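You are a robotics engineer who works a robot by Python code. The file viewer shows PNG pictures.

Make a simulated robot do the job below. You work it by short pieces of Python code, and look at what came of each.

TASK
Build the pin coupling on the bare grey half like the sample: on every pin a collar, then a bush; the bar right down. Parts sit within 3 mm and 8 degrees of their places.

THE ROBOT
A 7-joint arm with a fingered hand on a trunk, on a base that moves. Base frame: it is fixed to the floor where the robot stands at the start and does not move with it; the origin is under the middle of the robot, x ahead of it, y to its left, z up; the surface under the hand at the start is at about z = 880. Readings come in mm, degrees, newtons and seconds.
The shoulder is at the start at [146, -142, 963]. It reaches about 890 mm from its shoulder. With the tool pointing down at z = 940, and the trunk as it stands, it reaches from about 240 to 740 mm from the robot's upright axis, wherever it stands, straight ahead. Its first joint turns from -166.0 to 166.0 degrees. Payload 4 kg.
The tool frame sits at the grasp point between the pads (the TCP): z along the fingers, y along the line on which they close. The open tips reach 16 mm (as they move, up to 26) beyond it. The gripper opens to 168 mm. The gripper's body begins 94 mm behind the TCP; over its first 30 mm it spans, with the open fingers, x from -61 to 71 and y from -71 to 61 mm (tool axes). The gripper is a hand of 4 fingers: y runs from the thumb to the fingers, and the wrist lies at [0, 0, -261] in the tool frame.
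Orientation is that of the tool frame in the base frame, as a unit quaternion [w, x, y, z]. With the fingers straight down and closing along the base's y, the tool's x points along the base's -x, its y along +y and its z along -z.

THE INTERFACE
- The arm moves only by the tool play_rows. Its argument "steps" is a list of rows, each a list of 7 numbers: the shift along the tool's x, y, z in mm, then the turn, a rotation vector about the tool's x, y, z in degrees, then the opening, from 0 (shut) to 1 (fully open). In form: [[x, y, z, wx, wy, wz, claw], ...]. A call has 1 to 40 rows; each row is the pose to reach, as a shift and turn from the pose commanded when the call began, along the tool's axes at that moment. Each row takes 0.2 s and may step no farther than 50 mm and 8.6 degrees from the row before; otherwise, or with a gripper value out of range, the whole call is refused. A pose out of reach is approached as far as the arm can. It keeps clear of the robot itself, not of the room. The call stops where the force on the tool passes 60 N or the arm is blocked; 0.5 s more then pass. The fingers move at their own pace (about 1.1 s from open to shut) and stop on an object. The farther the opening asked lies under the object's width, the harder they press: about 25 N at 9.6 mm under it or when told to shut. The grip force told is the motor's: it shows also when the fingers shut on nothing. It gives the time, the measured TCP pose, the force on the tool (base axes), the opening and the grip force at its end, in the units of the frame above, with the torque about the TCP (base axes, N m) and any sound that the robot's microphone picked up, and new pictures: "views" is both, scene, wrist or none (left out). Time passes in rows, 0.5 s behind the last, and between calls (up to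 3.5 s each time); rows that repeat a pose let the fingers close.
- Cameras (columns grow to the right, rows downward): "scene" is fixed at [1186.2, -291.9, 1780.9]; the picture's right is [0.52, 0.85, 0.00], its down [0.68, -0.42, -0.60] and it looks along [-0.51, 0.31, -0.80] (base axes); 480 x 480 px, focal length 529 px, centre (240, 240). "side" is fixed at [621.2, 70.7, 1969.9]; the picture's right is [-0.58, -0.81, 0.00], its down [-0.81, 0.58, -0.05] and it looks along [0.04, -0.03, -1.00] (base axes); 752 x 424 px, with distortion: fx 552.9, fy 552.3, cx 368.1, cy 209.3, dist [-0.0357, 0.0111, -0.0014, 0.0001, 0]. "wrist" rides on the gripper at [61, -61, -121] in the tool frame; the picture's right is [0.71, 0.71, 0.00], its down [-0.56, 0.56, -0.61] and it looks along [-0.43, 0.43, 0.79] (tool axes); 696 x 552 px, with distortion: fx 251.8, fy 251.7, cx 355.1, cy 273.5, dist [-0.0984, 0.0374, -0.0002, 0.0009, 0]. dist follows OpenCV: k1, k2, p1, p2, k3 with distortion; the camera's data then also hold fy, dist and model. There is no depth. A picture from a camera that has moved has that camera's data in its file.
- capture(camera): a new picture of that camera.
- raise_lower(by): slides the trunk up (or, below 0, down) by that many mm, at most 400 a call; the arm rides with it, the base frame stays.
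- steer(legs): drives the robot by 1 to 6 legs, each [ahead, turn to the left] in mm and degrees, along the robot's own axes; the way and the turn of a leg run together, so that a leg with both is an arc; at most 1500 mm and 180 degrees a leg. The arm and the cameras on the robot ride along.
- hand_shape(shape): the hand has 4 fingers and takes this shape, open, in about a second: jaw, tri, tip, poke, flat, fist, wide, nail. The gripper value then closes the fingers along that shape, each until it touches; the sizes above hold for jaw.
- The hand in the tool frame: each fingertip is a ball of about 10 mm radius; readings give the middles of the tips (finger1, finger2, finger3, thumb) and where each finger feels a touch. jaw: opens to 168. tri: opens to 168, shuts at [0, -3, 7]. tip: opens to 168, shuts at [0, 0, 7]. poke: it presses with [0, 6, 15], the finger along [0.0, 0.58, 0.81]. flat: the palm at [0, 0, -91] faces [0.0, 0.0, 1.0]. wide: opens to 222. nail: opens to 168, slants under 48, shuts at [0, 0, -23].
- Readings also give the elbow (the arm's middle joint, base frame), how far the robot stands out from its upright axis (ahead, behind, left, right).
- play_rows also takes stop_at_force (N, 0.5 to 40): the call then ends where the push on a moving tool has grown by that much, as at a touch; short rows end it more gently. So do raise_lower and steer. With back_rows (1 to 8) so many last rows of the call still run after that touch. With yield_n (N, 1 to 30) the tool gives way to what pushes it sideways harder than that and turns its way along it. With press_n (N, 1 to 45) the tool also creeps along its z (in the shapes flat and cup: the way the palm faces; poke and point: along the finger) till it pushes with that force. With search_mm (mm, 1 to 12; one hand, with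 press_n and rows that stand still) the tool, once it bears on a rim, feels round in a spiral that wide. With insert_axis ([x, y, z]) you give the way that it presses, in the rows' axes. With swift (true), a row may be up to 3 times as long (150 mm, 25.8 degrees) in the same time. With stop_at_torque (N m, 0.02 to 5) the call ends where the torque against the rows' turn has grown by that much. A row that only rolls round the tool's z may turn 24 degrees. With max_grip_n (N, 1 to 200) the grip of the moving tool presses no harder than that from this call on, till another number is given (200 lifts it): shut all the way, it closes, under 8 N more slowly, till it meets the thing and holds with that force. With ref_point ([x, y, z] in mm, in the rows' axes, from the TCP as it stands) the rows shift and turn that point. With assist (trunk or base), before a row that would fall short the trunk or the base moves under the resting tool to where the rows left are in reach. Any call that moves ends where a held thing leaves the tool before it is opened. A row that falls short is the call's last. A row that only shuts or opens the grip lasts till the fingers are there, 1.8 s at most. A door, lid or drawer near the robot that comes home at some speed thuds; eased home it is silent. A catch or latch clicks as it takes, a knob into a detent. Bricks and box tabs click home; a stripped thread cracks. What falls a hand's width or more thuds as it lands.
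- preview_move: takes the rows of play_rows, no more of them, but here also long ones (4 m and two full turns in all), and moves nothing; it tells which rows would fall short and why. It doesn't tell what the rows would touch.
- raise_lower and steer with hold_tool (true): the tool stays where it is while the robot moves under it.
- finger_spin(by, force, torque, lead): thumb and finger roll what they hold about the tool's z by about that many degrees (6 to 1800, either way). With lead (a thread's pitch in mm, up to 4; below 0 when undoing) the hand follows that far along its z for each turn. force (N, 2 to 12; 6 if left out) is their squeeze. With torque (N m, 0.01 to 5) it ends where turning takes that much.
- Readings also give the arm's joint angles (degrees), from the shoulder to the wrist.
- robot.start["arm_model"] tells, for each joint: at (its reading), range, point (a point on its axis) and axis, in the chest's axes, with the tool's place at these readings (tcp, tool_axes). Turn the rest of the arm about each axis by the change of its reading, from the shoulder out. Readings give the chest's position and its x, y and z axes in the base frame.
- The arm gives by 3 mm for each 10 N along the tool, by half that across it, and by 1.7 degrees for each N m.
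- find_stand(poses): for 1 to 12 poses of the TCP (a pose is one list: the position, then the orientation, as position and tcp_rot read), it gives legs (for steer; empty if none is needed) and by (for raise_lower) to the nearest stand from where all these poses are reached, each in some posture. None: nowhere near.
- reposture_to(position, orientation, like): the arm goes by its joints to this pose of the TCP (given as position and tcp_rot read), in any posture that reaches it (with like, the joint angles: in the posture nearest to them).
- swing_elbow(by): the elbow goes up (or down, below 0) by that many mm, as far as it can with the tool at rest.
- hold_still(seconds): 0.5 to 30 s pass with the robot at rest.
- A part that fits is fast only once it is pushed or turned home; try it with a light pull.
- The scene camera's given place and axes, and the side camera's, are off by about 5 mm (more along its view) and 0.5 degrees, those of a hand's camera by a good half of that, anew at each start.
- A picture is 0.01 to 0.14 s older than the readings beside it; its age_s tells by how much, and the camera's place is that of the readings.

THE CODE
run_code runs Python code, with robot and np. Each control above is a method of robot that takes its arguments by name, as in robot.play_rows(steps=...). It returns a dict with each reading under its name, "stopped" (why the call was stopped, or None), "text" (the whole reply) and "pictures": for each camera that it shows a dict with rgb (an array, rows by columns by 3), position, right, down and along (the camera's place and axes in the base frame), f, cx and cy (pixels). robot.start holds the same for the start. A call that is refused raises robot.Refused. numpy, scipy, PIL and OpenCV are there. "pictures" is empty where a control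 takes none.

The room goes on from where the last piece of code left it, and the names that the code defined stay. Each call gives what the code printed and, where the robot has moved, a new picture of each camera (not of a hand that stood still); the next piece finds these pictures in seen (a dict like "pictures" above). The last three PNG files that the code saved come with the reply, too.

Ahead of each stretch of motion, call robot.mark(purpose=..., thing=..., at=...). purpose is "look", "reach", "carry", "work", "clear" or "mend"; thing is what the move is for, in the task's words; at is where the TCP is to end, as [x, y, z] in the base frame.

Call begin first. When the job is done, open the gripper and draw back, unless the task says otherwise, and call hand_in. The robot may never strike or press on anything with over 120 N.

Request:
begin()

```text
The code runs in /workdir/runs/start0.
time: 0.0
position: [425.8, -236.3, 1104.8]
tcp_rot: [0.0, 0.001, 1.0, 0.0]
force: [0.2, -0.6, -0.2]
moment: [0.03, -0.03, 0.01]
grip_width: 167.8
gripper_force: 0.1
shape: jaw
fingertips: [[92.8, 0.1, 7.0], [-0.2, 92.9, 6.8], [-92.9, -0.6, 7.0], [-0.1, -92.5, 7.2]]
joint angles: [58.8, -40.2, -5.0, 90.3, -0.1, 94.6, -108.5]
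elbow: [158.1, -145.5, 1309.1]
trunk travel left (down, up): [-527.0, 63.0]
robot x, y, heading: [2.9, 1.0, -0.1]
stands out: [531.0, 255.0, 267.0, 341.0]
chest position: [-0.6, -0.7, 1042.9]
chest axes: [[1.0, 0.0, 0.0], [0.0, 1.0, 0.0], [0.0, 0.0, 1.0]]
at 0 s; pictures: scene, wrist, side
```

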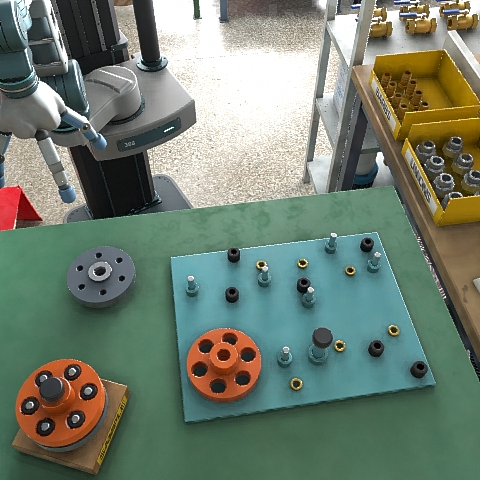

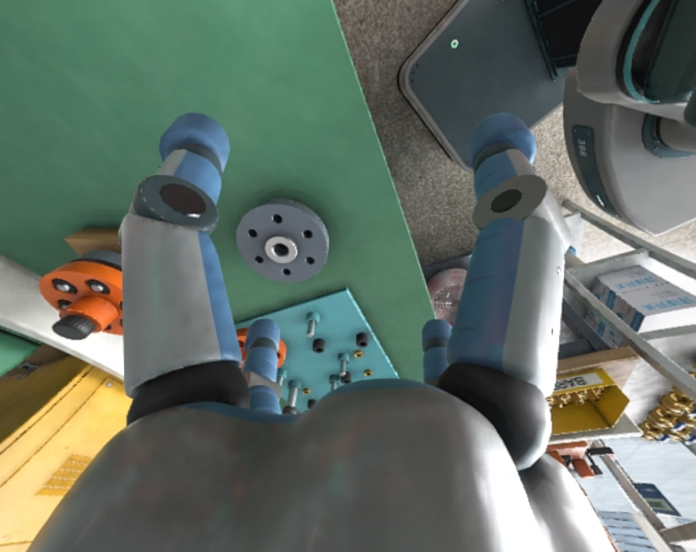

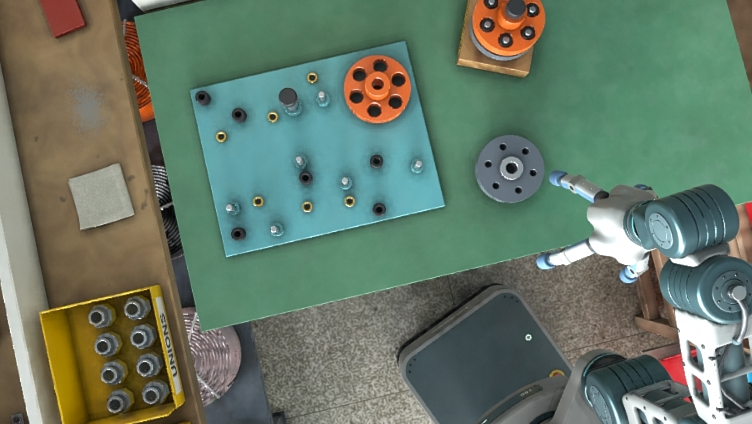

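```python
from PIL import Image
import cv2, json
print(robot.start.keys())
print(robot.start['arm_model'])
for k,v in robot.start['pictures'].items():
    print(k,{a:b for a,b in v.items() if a!='rgb'}, v['rgb'].shape)
P0=robot.start['pictures']
def crop(img,x0,y0,x1,y1,s,name):
    im=Image.fromarray(np.asarray(img,dtype=np.uint8)[y0:y1,x0:x1]).resize(((x1-x0)*s,(y1-y0)*s),Image.BICUBIC); im.save(name); return im
crop(P0['scene']['rgb'],0,330,150,480,7,'a.png')
crop(P0['scene']['rgb'],160,215,450,435,4,'b.png')
crop(P0['side']['rgb'],180,0,560,270,4,'c.png')
```

```text
dict_keys(['stopped', 'text', 'time', 'position', 'tcp_rot', 'force', 'moment', 'grip_width', 'gripper_force', 'shape', 'fingertips', 'joint angles', 'elbow', 'trunk travel left (down, up)', 'robot x, y, heading', 'stands out', 'chest position', 'chest axes', 'pictures', 'arm_model'])
{'at': [58.76, -40.23, -4.98, 90.35, -0.07, 94.63, -108.47], 'range': [[-164.0, 164.0], [-135.0, 135.0], [-84.0, 118.0], [2.0, 147.0], [-84.0, 84.0], [-115.0, 115.0], [-172.0, 172.0]], 'point': [[60.0, 0.0, -159.7], [146.1, -141.9, -79.7], [146.1, -141.9, 0.1], [158.5, -146.0, 264.5], [355.6, -212.1, 317.4], [426.4, -235.7, 323.4], [426.4, -235.7, 253.4]], 'axis': [[0.0, 0.0, -1.0], [0.0, 0.0, -1.0], [0.3177, 0.9482, 0.0], [0.3177, 0.9482, 0.0], [0.0766, -0.0257, -0.9967], [0.3167, 0.9485, -0.0001], [0.0, -0.0001, -1.0]], 'slides': [False, False, False, False, False, False, False], 'tcp': [426.4, -235.8, 62.7], 'tool_axes': [[-1.0, -0.0002, 0.0], [-0.0002, 1.0, -0.0001], [0.0, -0.0001, -1.0]]}
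scene {'position': array([1186.2, -291.9, 1780.9]), 'right': array([0.5208, 0.8537, 0.    ]), 'down': array([ 0.6843, -0.4175, -0.5979]), 'along': array([-0.5104,  0.3114, -0.8016]), 'f': 529.3, 'cx': 240.0, 'cy': 240.0, 'age_s': 0.127} (480, 480, 3)
wrist {'position': array([ 364.2, -296.1, 1225.4]), 'right': array([-7.072e-01,  7.070e-01, -3.000e-04]), 'down': array([0.5573, 0.5578, 0.615 ]), 'along': array([ 0.435 ,  0.4348, -0.7885]), 'f': 251.8, 'cx': 355.1, 'cy': 273.5, 'fy': 251.7, 'dist': array([-0.0984,  0.0374, -0.0002,  0.0009,  0.    ]), 'model': 'radial', 'age_s': 0.03} (552, 696, 3)
side {'position': array([ 621.2,   70.7, 1969.9]), 'right': array([-0.5799, -0.8147,  0.    ]), 'down': array([-0.8136,  0.5792, -0.0518]), 'along': array([ 0.0422, -0.03  , -0.9987]), 'f': 552.9, 'cx': 368.1, 'cy': 209.3, 'fy': 552.3, 'dist': array([-0.0357,  0.0111, -0.0014,  0.0001,  0.    ]), 'model': 'radial', 'age_s': 0.072} (424, 752, 3)
at 0 s; pictures: a.png, b.png, c.png
```

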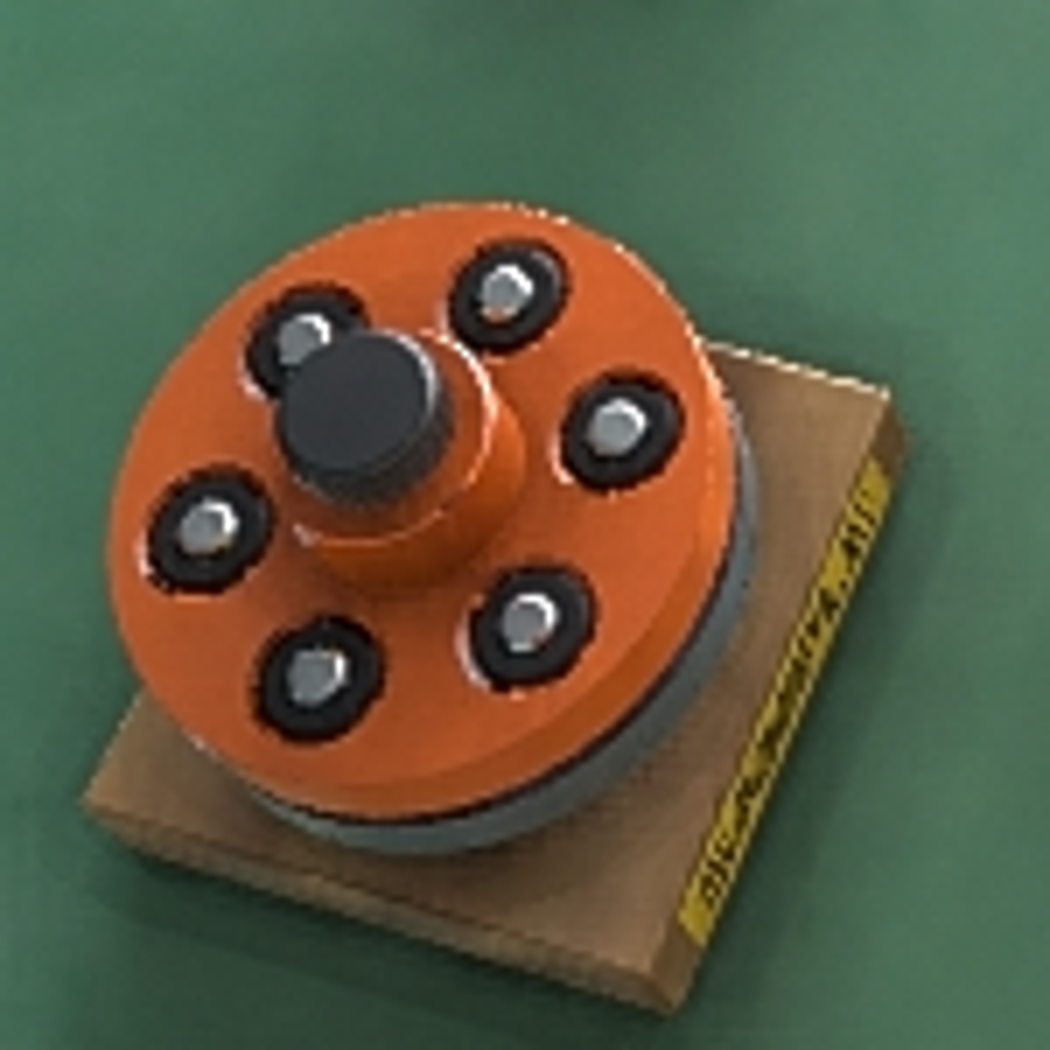

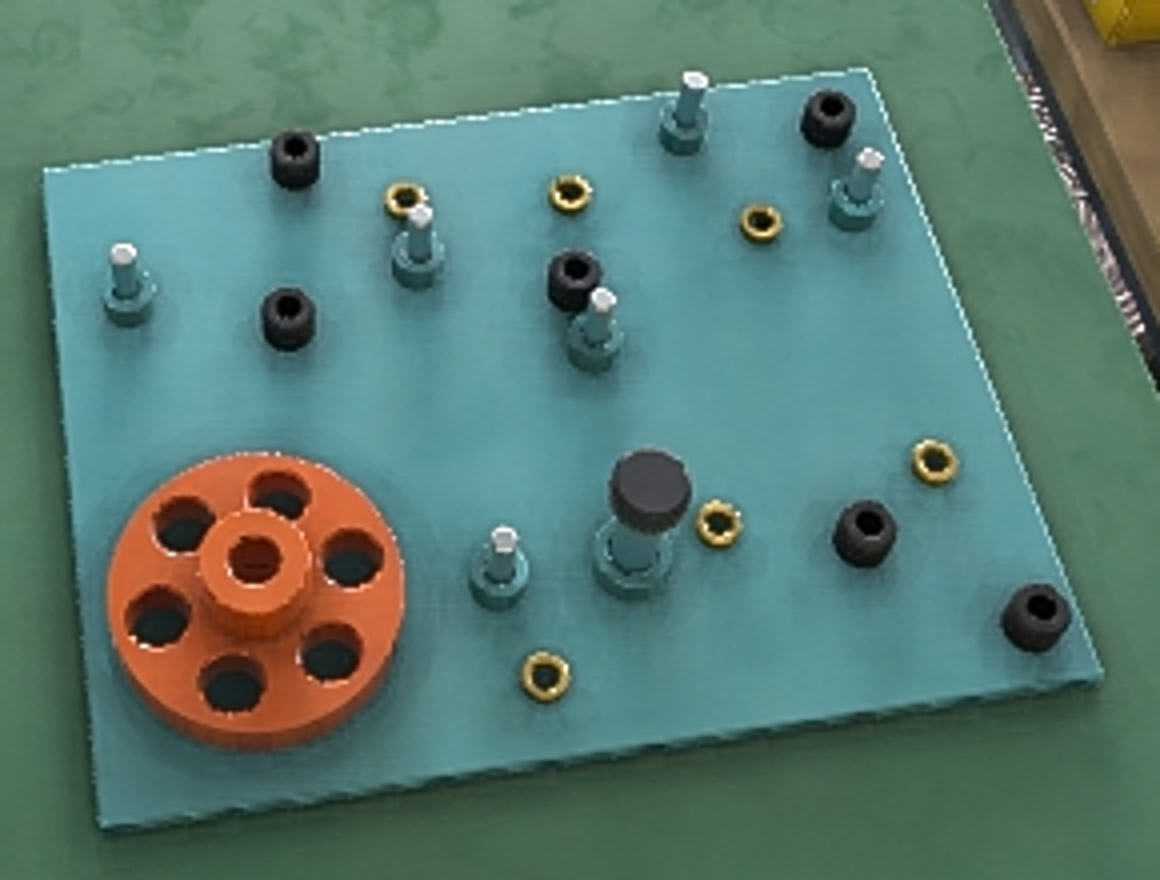

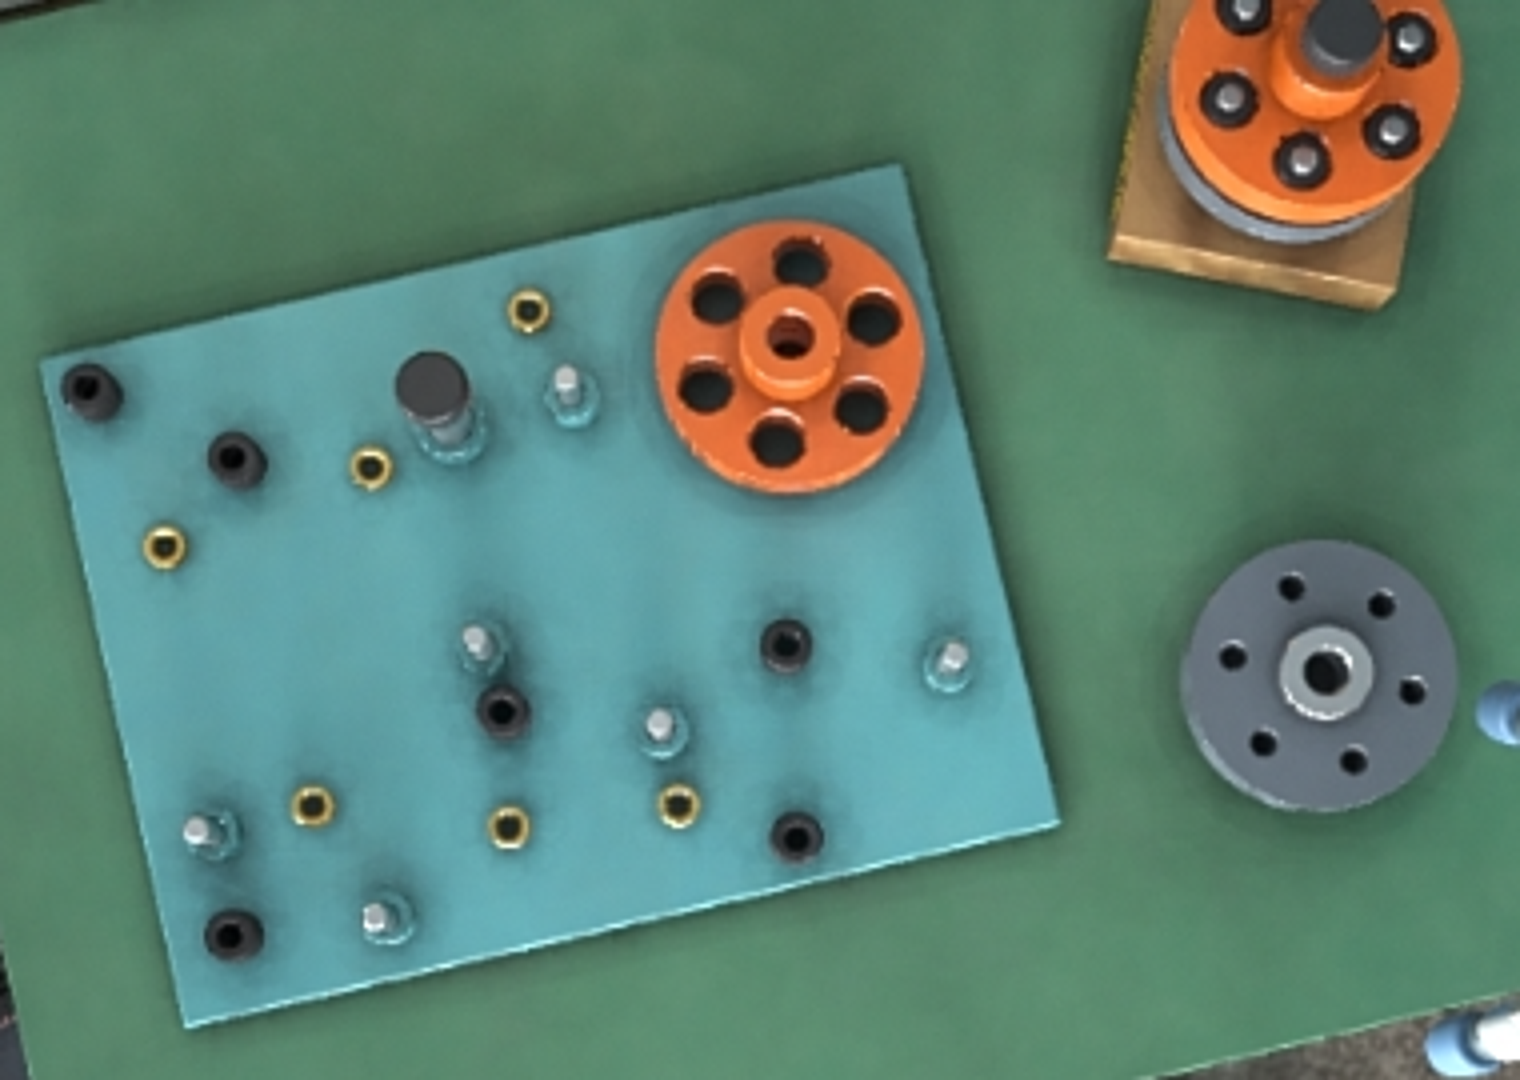

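```python
def avg(cam,n=12):
    L=[]
    for i in range(n):
        r=robot.capture(camera=cam); p=r['pictures'][cam]; L.append(p['rgb'].astype(np.float32))
    q=dict(p); q['rgb']=np.mean(L,0); q['std']=np.std(L,0).mean(); return q
A={c:avg(c) for c in ['scene','side','wrist']}
print({c:A[c]['std'] for c in A})
def crop(img,x0,y0,x1,y1,s,name,gam=1.0):
    a=np.clip(np.asarray(img,dtype=np.float32)[y0:y1,x0:x1],0,255)
    a=255*(a/255)**gam
    a=cv2.resize(a,None,fx=s,fy=s,interpolation=cv2.INTER_CUBIC)
    im=Image.fromarray(np.clip(a,0,255).astype(np.uint8)); 
    if name: im.save(name)
    return im
crop(A['scene']['rgb'],55,230,150,320,10,'a.png')
crop(A['wrist']['rgb'],220,180,400,420,5,'b.png')
crop(A['wrist']['rgb'],30,215,140,350,8,'c.png')
```

```text
{'scene': np.float32(0.7402391), 'side': np.float32(0.74483615), 'wrist': np.float32(3.6806307)}
at 0 s; pictures: a.png, b.png, c.png
```

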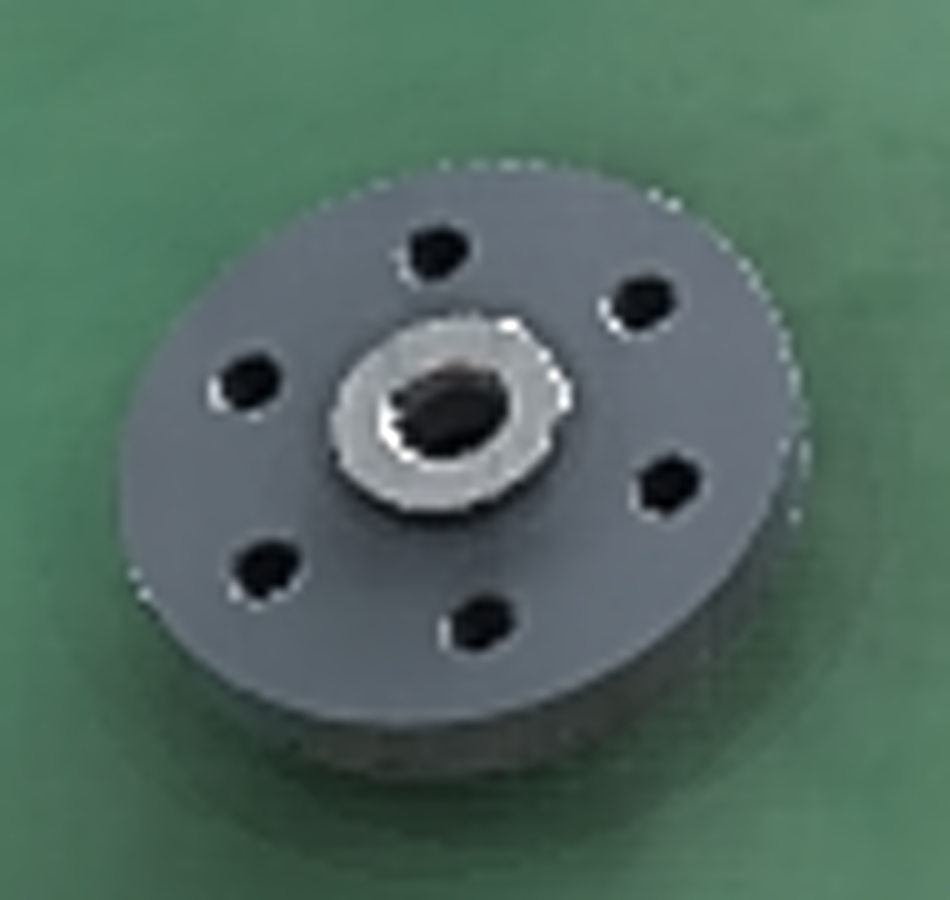

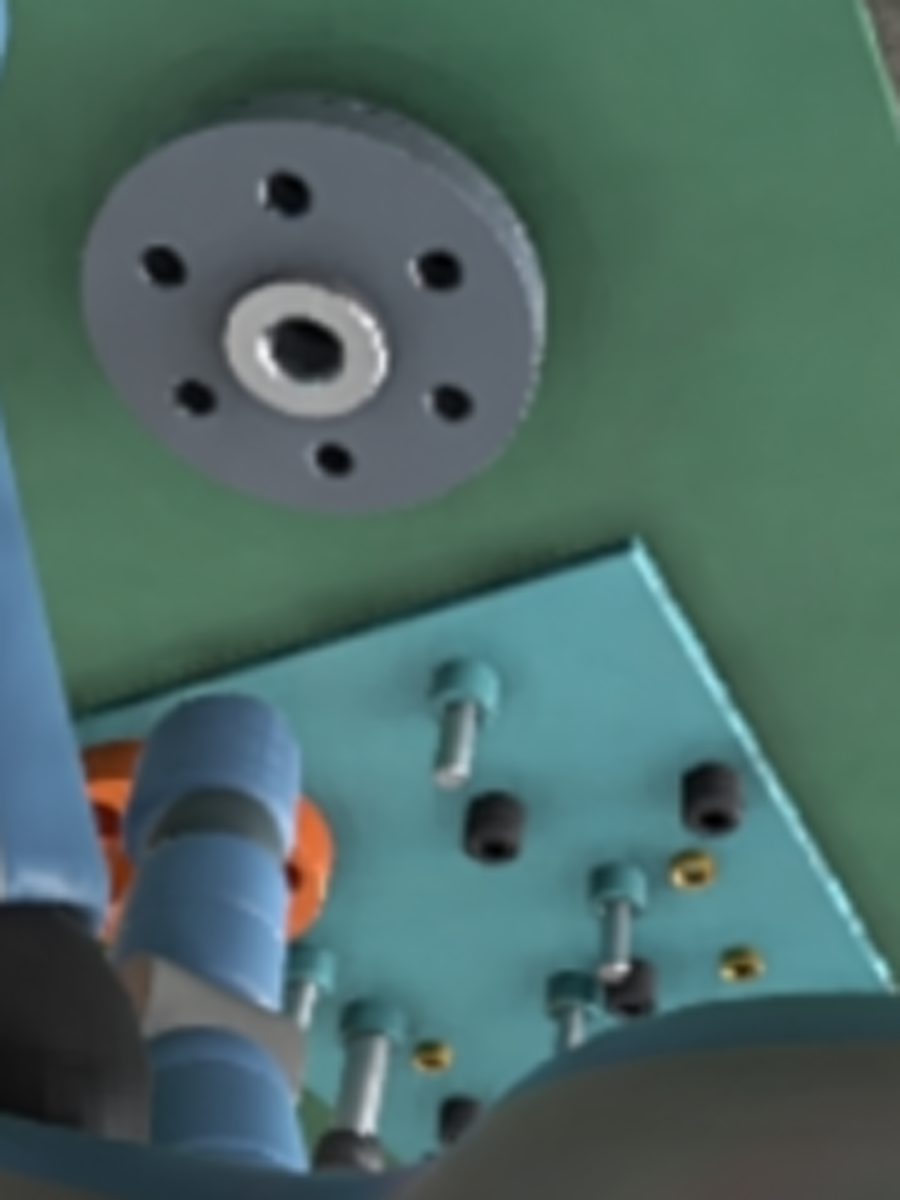

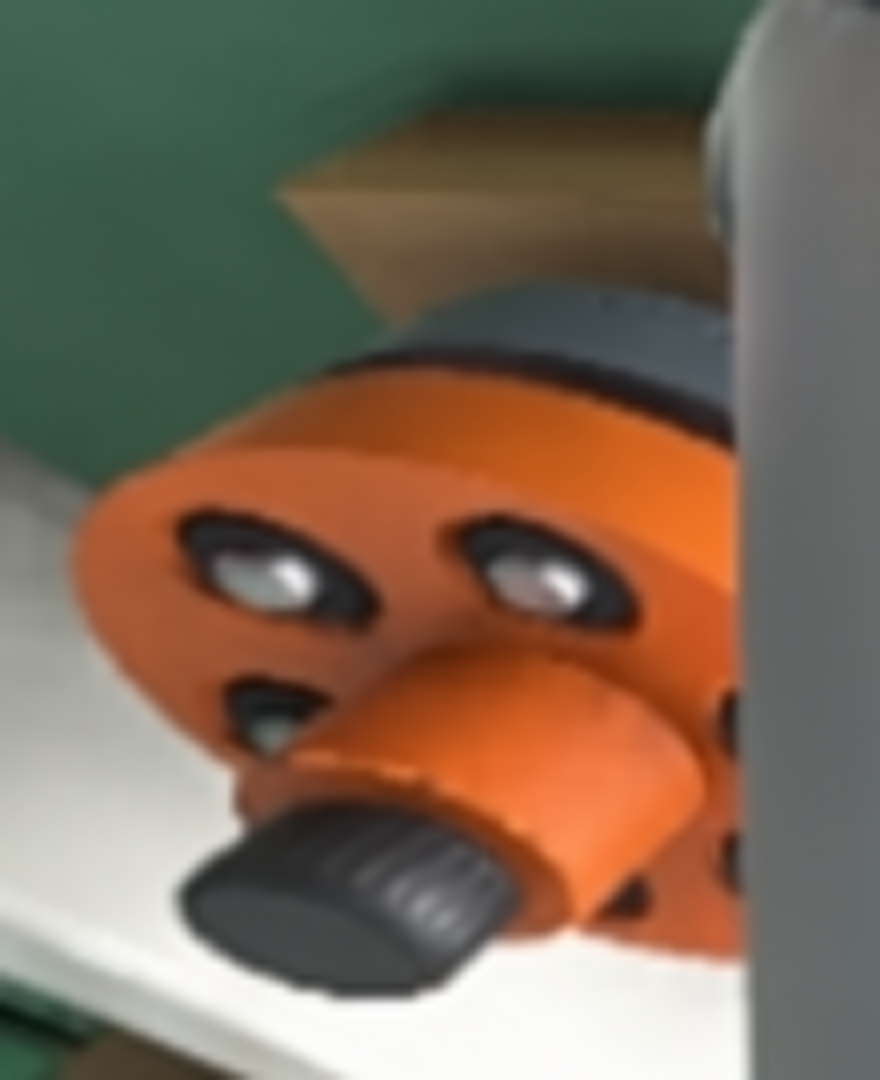

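```python
from scipy.spatial.transform import Rotation as Rot
from scipy.optimize import least_squares
np.set_printoptions(precision=2,suppress=True,linewidth=160)
def camR(c):
    R=np.array([c['right'],c['down'],c['along']],float).T
    u,s,vt=np.linalg.svd(R); return u@vt
def proj(c,X):
    X=np.atleast_2d(np.asarray(X,float)); Y=(X-c['position'])@camR(c)
    x=Y[:,0]/Y[:,2]; y=Y[:,1]/Y[:,2]
    if 'dist' in c:
        k1,k2,p1,p2,k3=c['dist']; r2=x*x+y*y; f=1+k1*r2+k2*r2*r2+k3*r2**3
        x,y=x*f+2*p1*x*y+p2*(r2+2*x*x), y*f+p1*(r2+2*y*y)+2*p2*x*y
    return np.c_[c['f']*x+c['cx'], c.get('fy',c['f'])*y+c['cy']]
def ray(c,uv):
    uv=np.atleast_2d(np.asarray(uv,float))
    xd=(uv[:,0]-c['cx'])/c['f']; yd=(uv[:,1]-c['cy'])/c.get('fy',c['f']); x,y=xd.copy(),yd.copy()
    if 'dist' in c:
        k1,k2,p1,p2,k3=c['dist']
        for i in range(40):
            r2=x*x+y*y; f=1+k1*r2+k2*r2*r2+k3*r2**3
            x,y=(xd-2*p1*x*y-p2*(r2+2*x*x))/f,(yd-p1*(r2+2*y*y)-2*p2*x*y)/f
    d=np.c_[x,y,np.ones_like(x)]@camR(c).T
    return d/np.linalg.norm(d,axis=1)[:,None]
def onz(c,uv,z):
    d=ray(c,uv); t=(z-c['position'][2])/d[:,2]; return c['position']+d*t[:,None]
def tri(obs):
    M=np.zeros((3,3)); b=np.zeros(3)
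    for c,uv in obs:
        d=ray(c,uv)[0]; Q=np.eye(3)-np.outer(d,d); M+=Q; b+=Q@c['position']
    X=np.linalg.solve(M,b); return X,[ (proj(c,X)[0]-uv) for c,uv in obs]
sc=lambda p:np.array([160+p[0]/4,215+p[1]/4]); sd=lambda p:np.array([180+p[0]/4,p[1]/4])
sg=lambda p:np.array([55+p[0]/10,230+p[1]/10]); wr=lambda p:np.array([220+p[0]/5,180+p[1]/5])
OB={}
def add(n,S,D,f=sc):
    for i,(a,b) in enumerate(zip(S,D)): OB[f'{n}{i}']={'scene':f(a),'side':sd(b)}
add('T',[(45,170),(868,68),(1103,677),(100,826)],[(1058,822),(186,1026),(41,360),(901,165)])
add('C',[(404,199),(569,192),(761,222),(934,461),(718,523),(546,676)],[(678,805),(509,827),(312,805),(164,547),(370,467),(528,310)])
add('B',[(295,148),(288,305),(576,268),(829,106),(869,521),(1041,605)],[(797,839),(787,645),(502,711),(230,936),(232,457),(86,387)])
add('P',[(123,253),(420,214),(603,298),(695,80),(870,158),(504,538)],[(953,655),(659,721),(474,639),(374,916),(196,831),(567,378)])
add('bar',[(651,483)],[(432,384)]); add('O',[(255,561)],[(790,337)])
add('H',[(437,254),(641,303),(667,485),(480,622),(265,569),(249,382)],[(1353,761),(1263,743),(1232,656),(1291,587),(1381,604),(1412,691)],sg)
add('G',[(449,412)],[(1326,673)],sg)
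for k,o in OB.items():
    X,r=tri([(A[c],u) for c,u in o.items()]); print(k,X,np.array(r).ravel(), proj(A['wrist'],X)[0]*5-[1100,900])
```

```text
T0 [585.58 -88.75 891.63] [ 0.6   0.04  0.63 -0.06] [647.89 561.93]
T1 [751.45 316.82 886.96] [ 0.59 -0.05  0.64  0.01] [ 954.66 1078.01]
T2 [1065.54  187.14  884.99] [ 1.47 -0.03  1.27  0.14] [ 435.97 1168.74]
T3 [ 895.81 -219.09  890.05] [ 1.72  0.03  1.43 -0.17] [-60.67 772.06]
C0 [699.23  57.11 896.46] [ 1.01  0.    1.04 -0.04] [704.35 872.04]
C1 [738.38 130.66 895.62] [ 0.83 -0.02  0.87 -0.01] [751.48 964.06]
C2 [802.89 202.8  894.75] [ 0.94 -0.04  0.96  0.02] [ 754.26 1056.22]
C3 [949.27 189.2  894.04] [ 1.42 -0.06  1.33  0.09] [ 556.85 1129.74]
C4 [922.48  83.71 895.7 ] [ 1.45 -0.02  1.33  0.04] [ 443.64 1056.28]
C5 [941.26 -24.64 896.64] [ 1.55  0.01  1.36 -0.  ] [254.63 995.14]
B0 [652.12  20.78 910.77] [ 0.68  0.02  0.72 -0.04] [725.71 818.6 ]
B1 [730.72 -29.83 913.01] [ 0.93  0.02  0.92 -0.06] [506.45 850.9 ]
B2 [784.36 100.33 911.21] [ 0.88 -0.02  0.88 -0.01] [ 641.3 1004.9]
B3 [771.41 269.08 909.56] [ 1.01 -0.07  1.07  0.02] [ 879.72 1102.37]
B4 [961.27 135.43 910.8 ] [ 1.41 -0.04  1.29  0.08] [ 469.99 1135.34]
B5 [1031.05  173.77  910.53] [ 1.6  -0.04  1.41  0.14] [ 447.54 1188.56]
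P0 [678.95 -88.67 937.63] [ 1.16  0.05  1.16 -0.11] [467.14 781.  ]
P1 [733.59  42.21 938.6 ] [ 0.93  0.    0.95 -0.04] [624.71 973.63]
P2 [815.9   90.58 935.95] [ 1.04 -0.02  1.03 -0.  ] [ 580.28 1068.19]
P3 [736.53 204.08 936.79] [ 0.68 -0.03  0.73 -0.  ] [ 858.68 1092.28]
P4 [817.99 249.73 934.03] [ 0.83 -0.06  0.87  0.03] [ 795.61 1163.1 ]
P5 [892.06 -17.   936.54] [ 1.27  0.    1.15 -0.02] [ 303.87 1042.84]
bar0 [916.14  38.   972.71] [ 1.24 -0.02  1.14  0.02] [ 355.59 1171.14]
O0 [ 846.38 -114.31  938.73] [ 1.39  0.03  1.25 -0.09] [170.96 927.99]
H0 [ 528.5  -215.93  923.9 ] [ 0.83  0.09  0.85 -0.13] [459.24 288.64]
H1 [ 560.29 -186.13  923.73] [ 0.89  0.08  0.92 -0.13] [469.71 417.07]
H2 [ 602.4  -198.77  924.1 ] [ 1.06  0.09  1.06 -0.15] [351.01 473.13]
H3 [ 612.82 -241.2   924.91] [ 1.11  0.09  1.09 -0.18] [214.82 414.9 ]
H4 [ 581.28 -271.38  925.57] [ 1.14  0.11  1.11 -0.19] [183.22 287.74]
H5 [ 539.13 -258.61  925.26] [ 0.98  0.1   0.99 -0.16] [308.68 217.46]
G0 [ 570.16 -228.54  931.18] [ 1.03  0.1   1.04 -0.16] [327.73 366.21]
at 0 s; pictures: none, as the robot has not moved
```

```python
S=A['side']
print('edge',onz(S,[(200,330),(400,284),(590,238),(750,203),(135,17)],880))
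print('base',onz(S,[(400,352),(495,286),(560,350),(445,420)],150), onz(S,[(400,352),(495,286),(560,350),(445,420)],300))
print('reel',onz(S,[(240,355),(210,400),(215,320)],100))
def qdown(yaw):
    R=Rot.from_euler('z',yaw,degrees=True)*Rot.from_matrix(np.diag([-1,1,-1.]))
    x,y,z,w=R.as_quat(); return [w,x,y,z]
for yaw in [0,45,-45,90]:
    poses=[[570,-228,930]+qdown(yaw),[570,-228,1080]+qdown(yaw),[1031,174,900]+qdown(yaw),[1031,174,1000]+qdown(yaw),[771,269,900]+qdown(yaw),[652,20,900]+qdown(yaw),[941,-24,900]+qdown(yaw),[846,-114,1020]+qdown(yaw),[916,38,1080]+qdown(yaw)]
    r=robot.find_stand(poses=poses); print(yaw,r['text'])
crop(A['side']['rgb'],380,160,752,424,4,'a.png',0.7)
crop(A['scene']['rgb'],0,0,260,240,4,'b.png',0.7)
crop(A['wrist']['rgb'],360,0,696,400,3,'c.png',0.7)
```

```text
edge [[ 664.96  444.53  880.  ]
 [ 511.21   72.18  880.  ]
 [ 365.89 -286.76  880.  ]
 [ 233.05 -592.54  880.  ]
 [1259.69  196.7   880.  ]]
base [[ 257.39  201.98  150.  ]
 [ 250.89 -176.83  150.  ]
 [ -43.15 -227.86  150.  ]
 [  -7.12  210.94  150.  ]] [[ 287.38  191.16  300.  ]
 [ 281.41 -156.43  300.  ]
 [  11.61 -203.25  300.  ]
 [  44.66  199.38  300.  ]]
reel [[549.88 649.49 100.  ]
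 [485.05 818.37 100.  ]
 [694.53 651.37 100.  ]]
0 legs: None
by: None
45 legs: None
by: None
-45 legs: None
by: None
90 legs: None
by: None
at 0 s; pictures: scene, wrist, side, a.png, b.png, c.png
```

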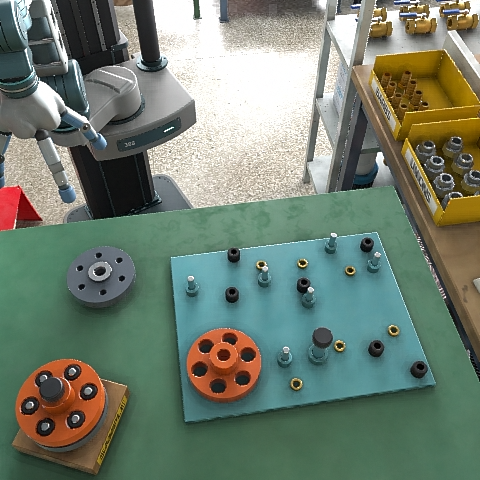

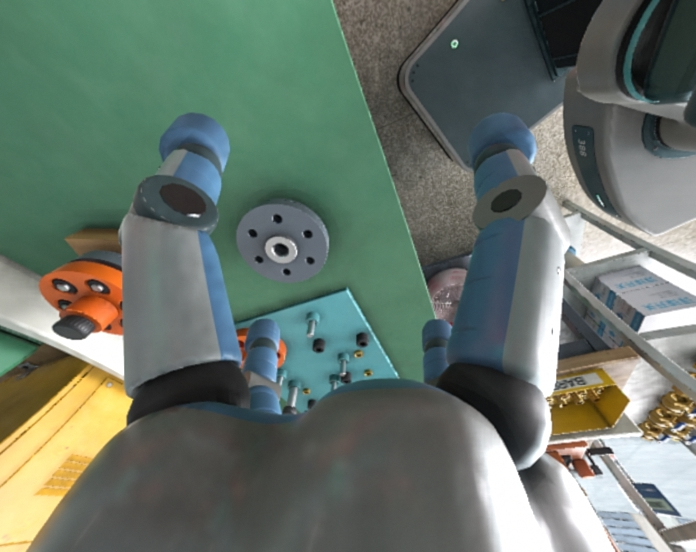

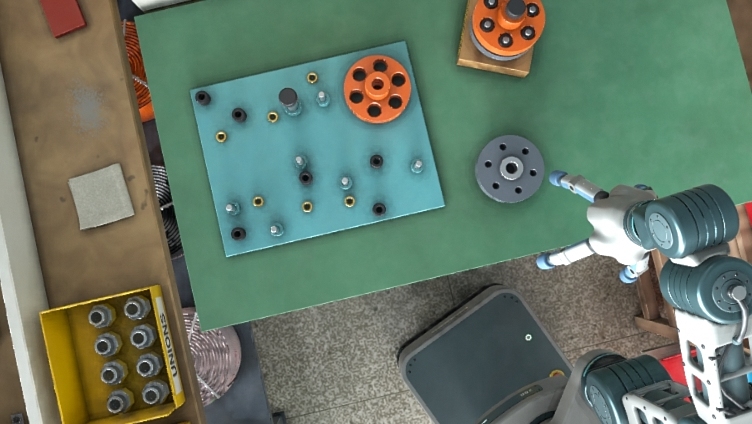

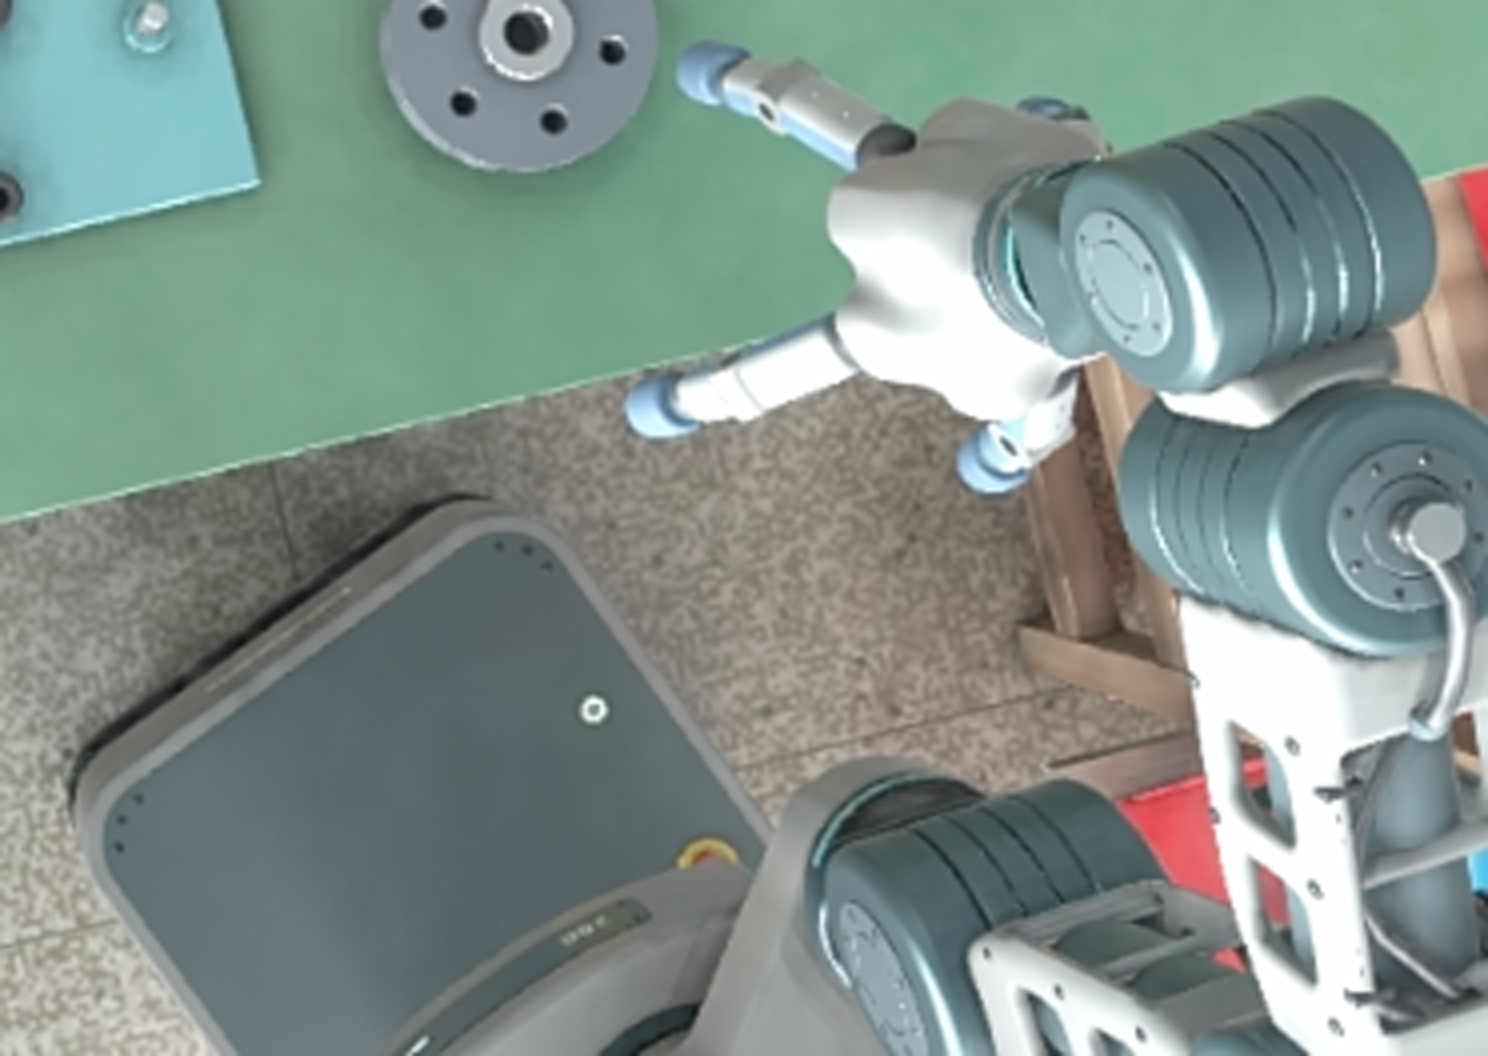

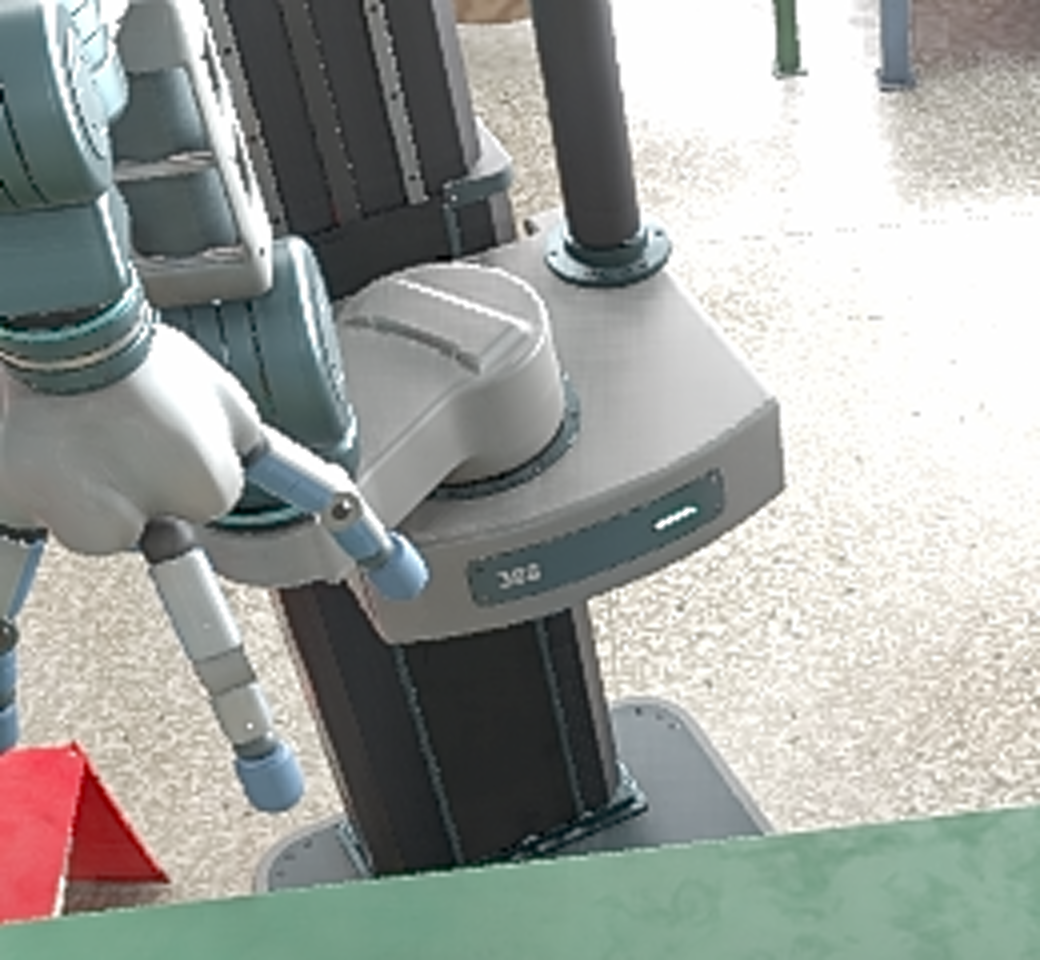

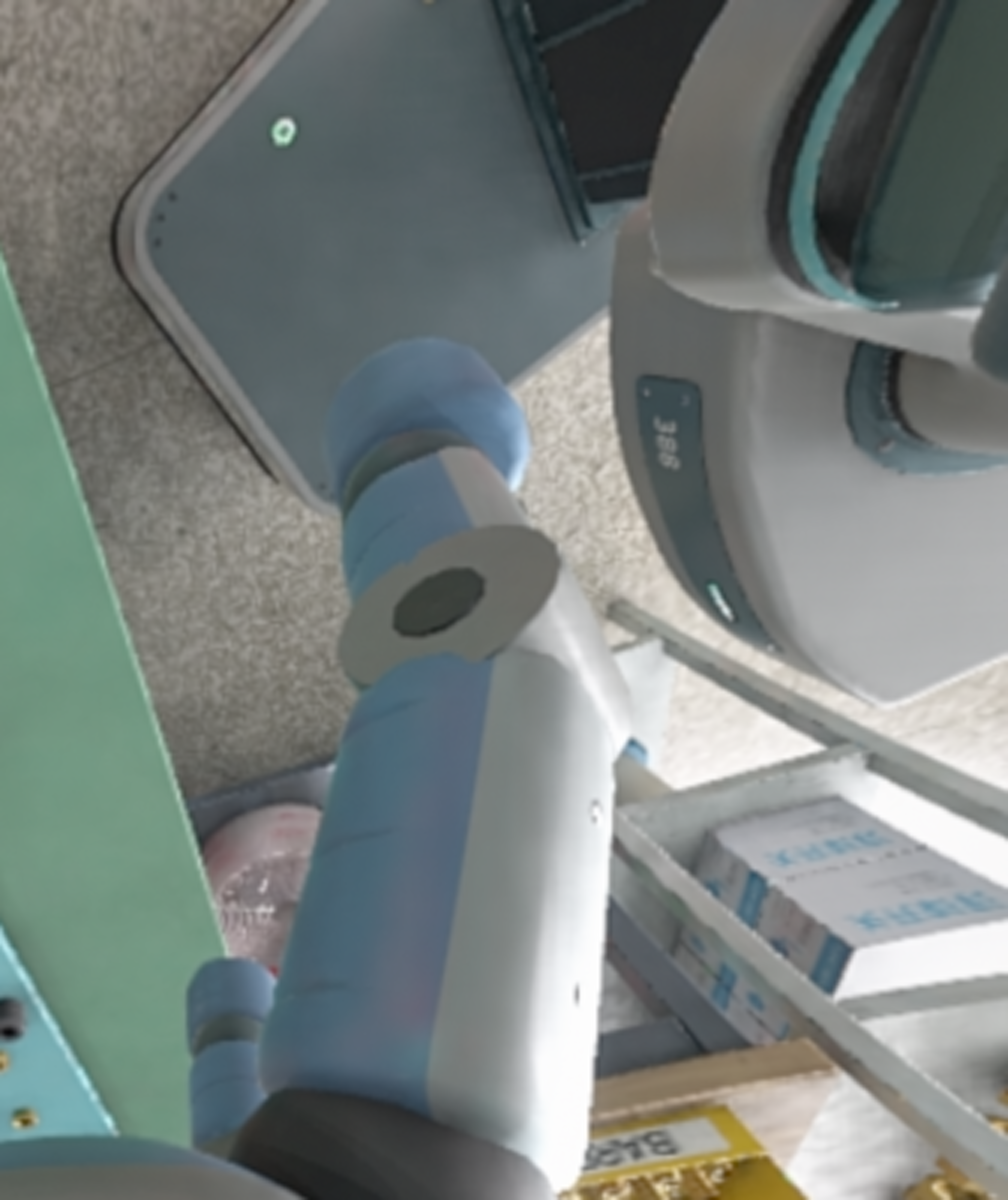

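```python
W=A['wrist'];Sc=A['scene']
X,r=tri([(S,np.array([380+593/4,160+709/4])),(W,np.array([360+284/3,131/3]))]); print('led',X,r)
zb=X[2]
print('base top front',onz(S,[(380+150/4,160+735/4),(380+400/4,160+555/4),(380+600/4,160+610/4),(380+760/4,160+815/4),(380+110/4,160+900/4),(380+220/4,160+1050/4)],zb))
print('base outer',onz(S,[(380+110/4,160+745/4),(380+400/4,160+520/4)],60))
X,r=tri([(Sc,np.array([778/4,400/4])),(W,np.array([360+880/3,705/3]))]); print('chest corner',X,r)
X,r=tri([(Sc,np.array([520/4,575/4])),(W,np.array([360+667/3,443/3])),(S,np.array([380+587/4,160+930/4]))]); print('388',X,r)
X,r=tri([(Sc,np.array([676/4,518/4])),(W,np.array([360+720/3,600/3]))]); print('chestled',X,r)
print(onz(Sc,[(783/4,490/4),(390/4,643/4)],800))
# shelf rack post, bench
print('bench',onz(Sc,[(355,68),(440,290)],880), onz(S,[(118,20),(190,420)],880))
AM=robot.start['arm_model']
Q0=np.array(AM['at']);PT=np.array(AM['point']);AX=np.array(AM['axis']);AX=AX/np.linalg.norm(AX,axis=1)[:,None];RG=np.array(AM['range'])
def fk(q):
    R=np.eye(3);t=np.zeros(3);pts=[]
    for i in range(7):
        pts.append(R@PT[i]+t)
        Ri=Rot.from_rotvec(AX[i]*np.radians(q[i]-Q0[i])).as_matrix()
        t=R@(PT[i]-Ri@PT[i])+t; R=R@Ri
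    return R@np.array(AM['tcp'])+t, R@np.array(AM['tool_axes']).T, np.array(pts)
print(fk(Q0)[0]); print(fk([0,0,0,2,0,0,0])[2]); print(fk([0,0,80,2,0,8,0]))
print(robot.find_stand(poses=[[1031,174,900]+qdown(0)])['text'])
print(robot.find_stand(poses=[[1031,174,900]+qdown(0),[570,-228,930]+qdown(0)])['text'])
print(robot.find_stand(poses=[[941,-24,900]+qdown(0),[771,269,900]+qdown(0),[570,-228,930]+qdown(0)])['text'])
```

```text
led [  71.02 -158.68  216.36] [array([0.24, 0.37]), array([-0.42,  0.37])]
base top front [[ 259.67  137.36  216.36]
 [ 259.54 -105.58  216.36]
 [ 132.09 -209.02  216.36]
 [ -72.42 -217.33  216.36]
 [ 173.07  237.98  216.36]
 [  27.74  235.87  216.36]]
base outer [[ 240.42  176.16   60.  ]
 [ 251.61 -138.89   60.  ]]
chest corner [144.04 201.24 868.36] [array([0.01, 0.51]), array([1.25, 0.19])]
388 [175.86  -8.84 836.52] [array([-0.68,  0.99]), array([0.24, 1.61]), array([0.31, 0.91])]
chestled [173.51 105.4  831.23] [array([-0.08,  0.61]), array([1.18, 0.26])]
[[151.06 196.   800.  ]
 [148.82 -93.45 800.  ]]
bench [[267.04 646.42 880.  ]
 [924.81 332.29 880.  ]] [[1274.96  228.44  880.  ]
 [ 532.56  560.98  880.  ]]
[ 426.4 -235.8   62.7]
[[  60.      0.   -159.7 ]
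 [ 225.98    0.02  -79.7 ]
 [ 225.98    0.02    0.1 ]
 [ 261.94    0.08  262.37]
 [ 233.4     0.02  474.97]
 [ 236.05    0.04  549.8 ]
 [ 238.5     0.04  619.75]]
(array([1029.77,    0.09,   85.56]), array([[ 0., -0.,  1.],
       [ 1.,  0., -0.],
       [-0.,  1.,  0.]]), array([[  60.  ,    0.  , -159.7 ],
       [ 225.98,    0.02,  -79.7 ],
       [ 225.98,    0.02,    0.1 ],
       [ 490.51,    0.1 ,   10.23],
       [ 694.93,    0.07,   75.25],
       [ 769.07,    0.1 ,   85.63],
       [ 839.07,    0.1 ,   85.63]]))
legs: None
by: None
legs: None
by: None
legs: None
by: None
at 0 s; pictures: scene, wrist, side
```

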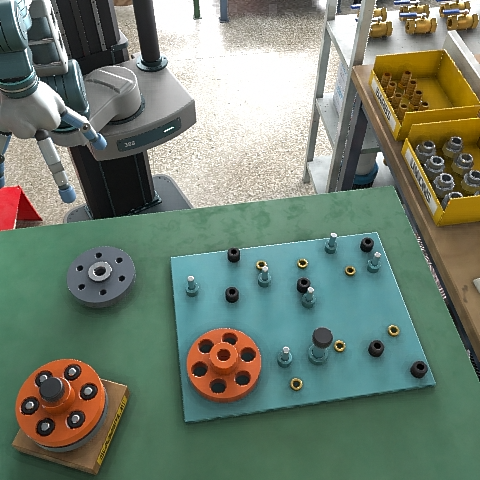

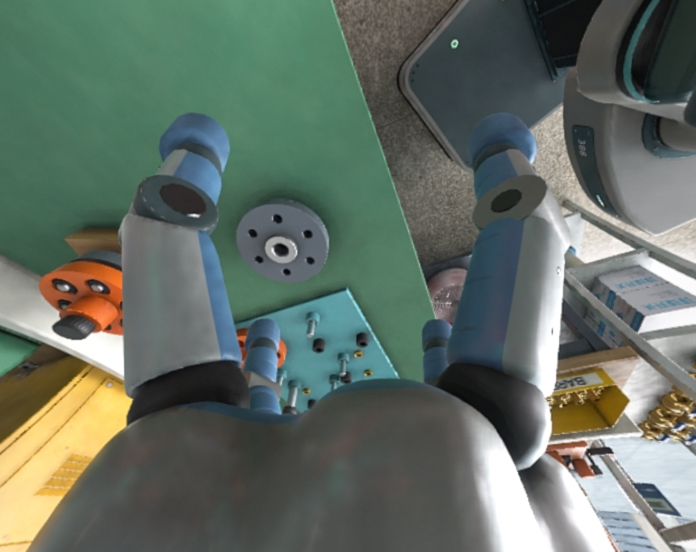

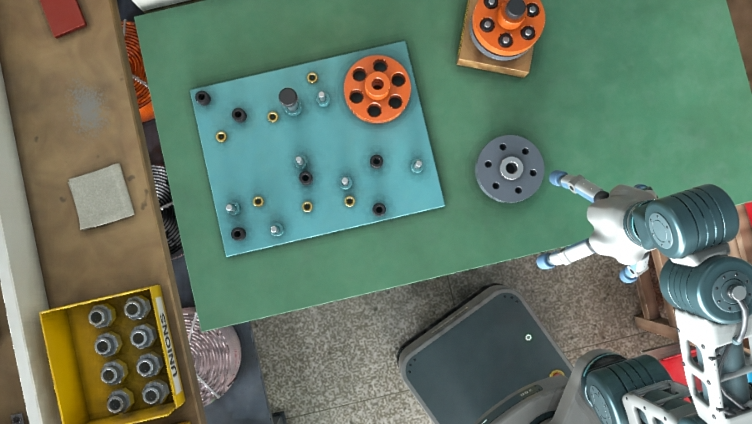

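```python
import io,contextlib
for p in [[570,-228,930],[700,57,900],[771,269,900],[846,-114,930],[892,-17,930],[922,84,900],[941,-24,900],[949,189,900],[961,135,900],[1000,150,900],[1031,174,900],[1031,174,1000]]:
    r=robot.find_stand(poses=[p+qdown(0)]); print(p,r['legs'],r['by'])
```

```text
[570, -228, 930] [] 0.0
[700, 57, 900] [[0.0, 26.6], [167.7, 0.0], [0.0, -26.6]] 0.0
[771, 269, 900] [[0.0, 53.1], [375.0, 0.0], [0.0, -53.1]] 0.0
[846, -114, 930] [[0.0, 33.7], [270.4, 0.0], [0.0, -48.7]] 0.0
[892, -17, 930] [[0.0, 53.1], [375.0, 0.0], [0.0, -38.1]] 0.0
[922, 84, 900] [[0.0, 53.1], [375.0, 0.0], [0.0, -38.1]] 0.0
[941, -24, 900] None None
[949, 189, 900] [[0.0, 45.0], [424.3, 0.0], [0.0, 15.0]] 0.0
[961, 135, 900] [[0.0, 45.0], [424.3, 0.0], [0.0, 15.0]] 0.0
[1000, 150, 900] [[0.0, 45.0], [424.3, 0.0], [0.0, 15.0]] 0.0
[1031, 174, 900] None None
[1031, 174, 1000] None None
at 0 s; pictures: scene, wrist, side
```

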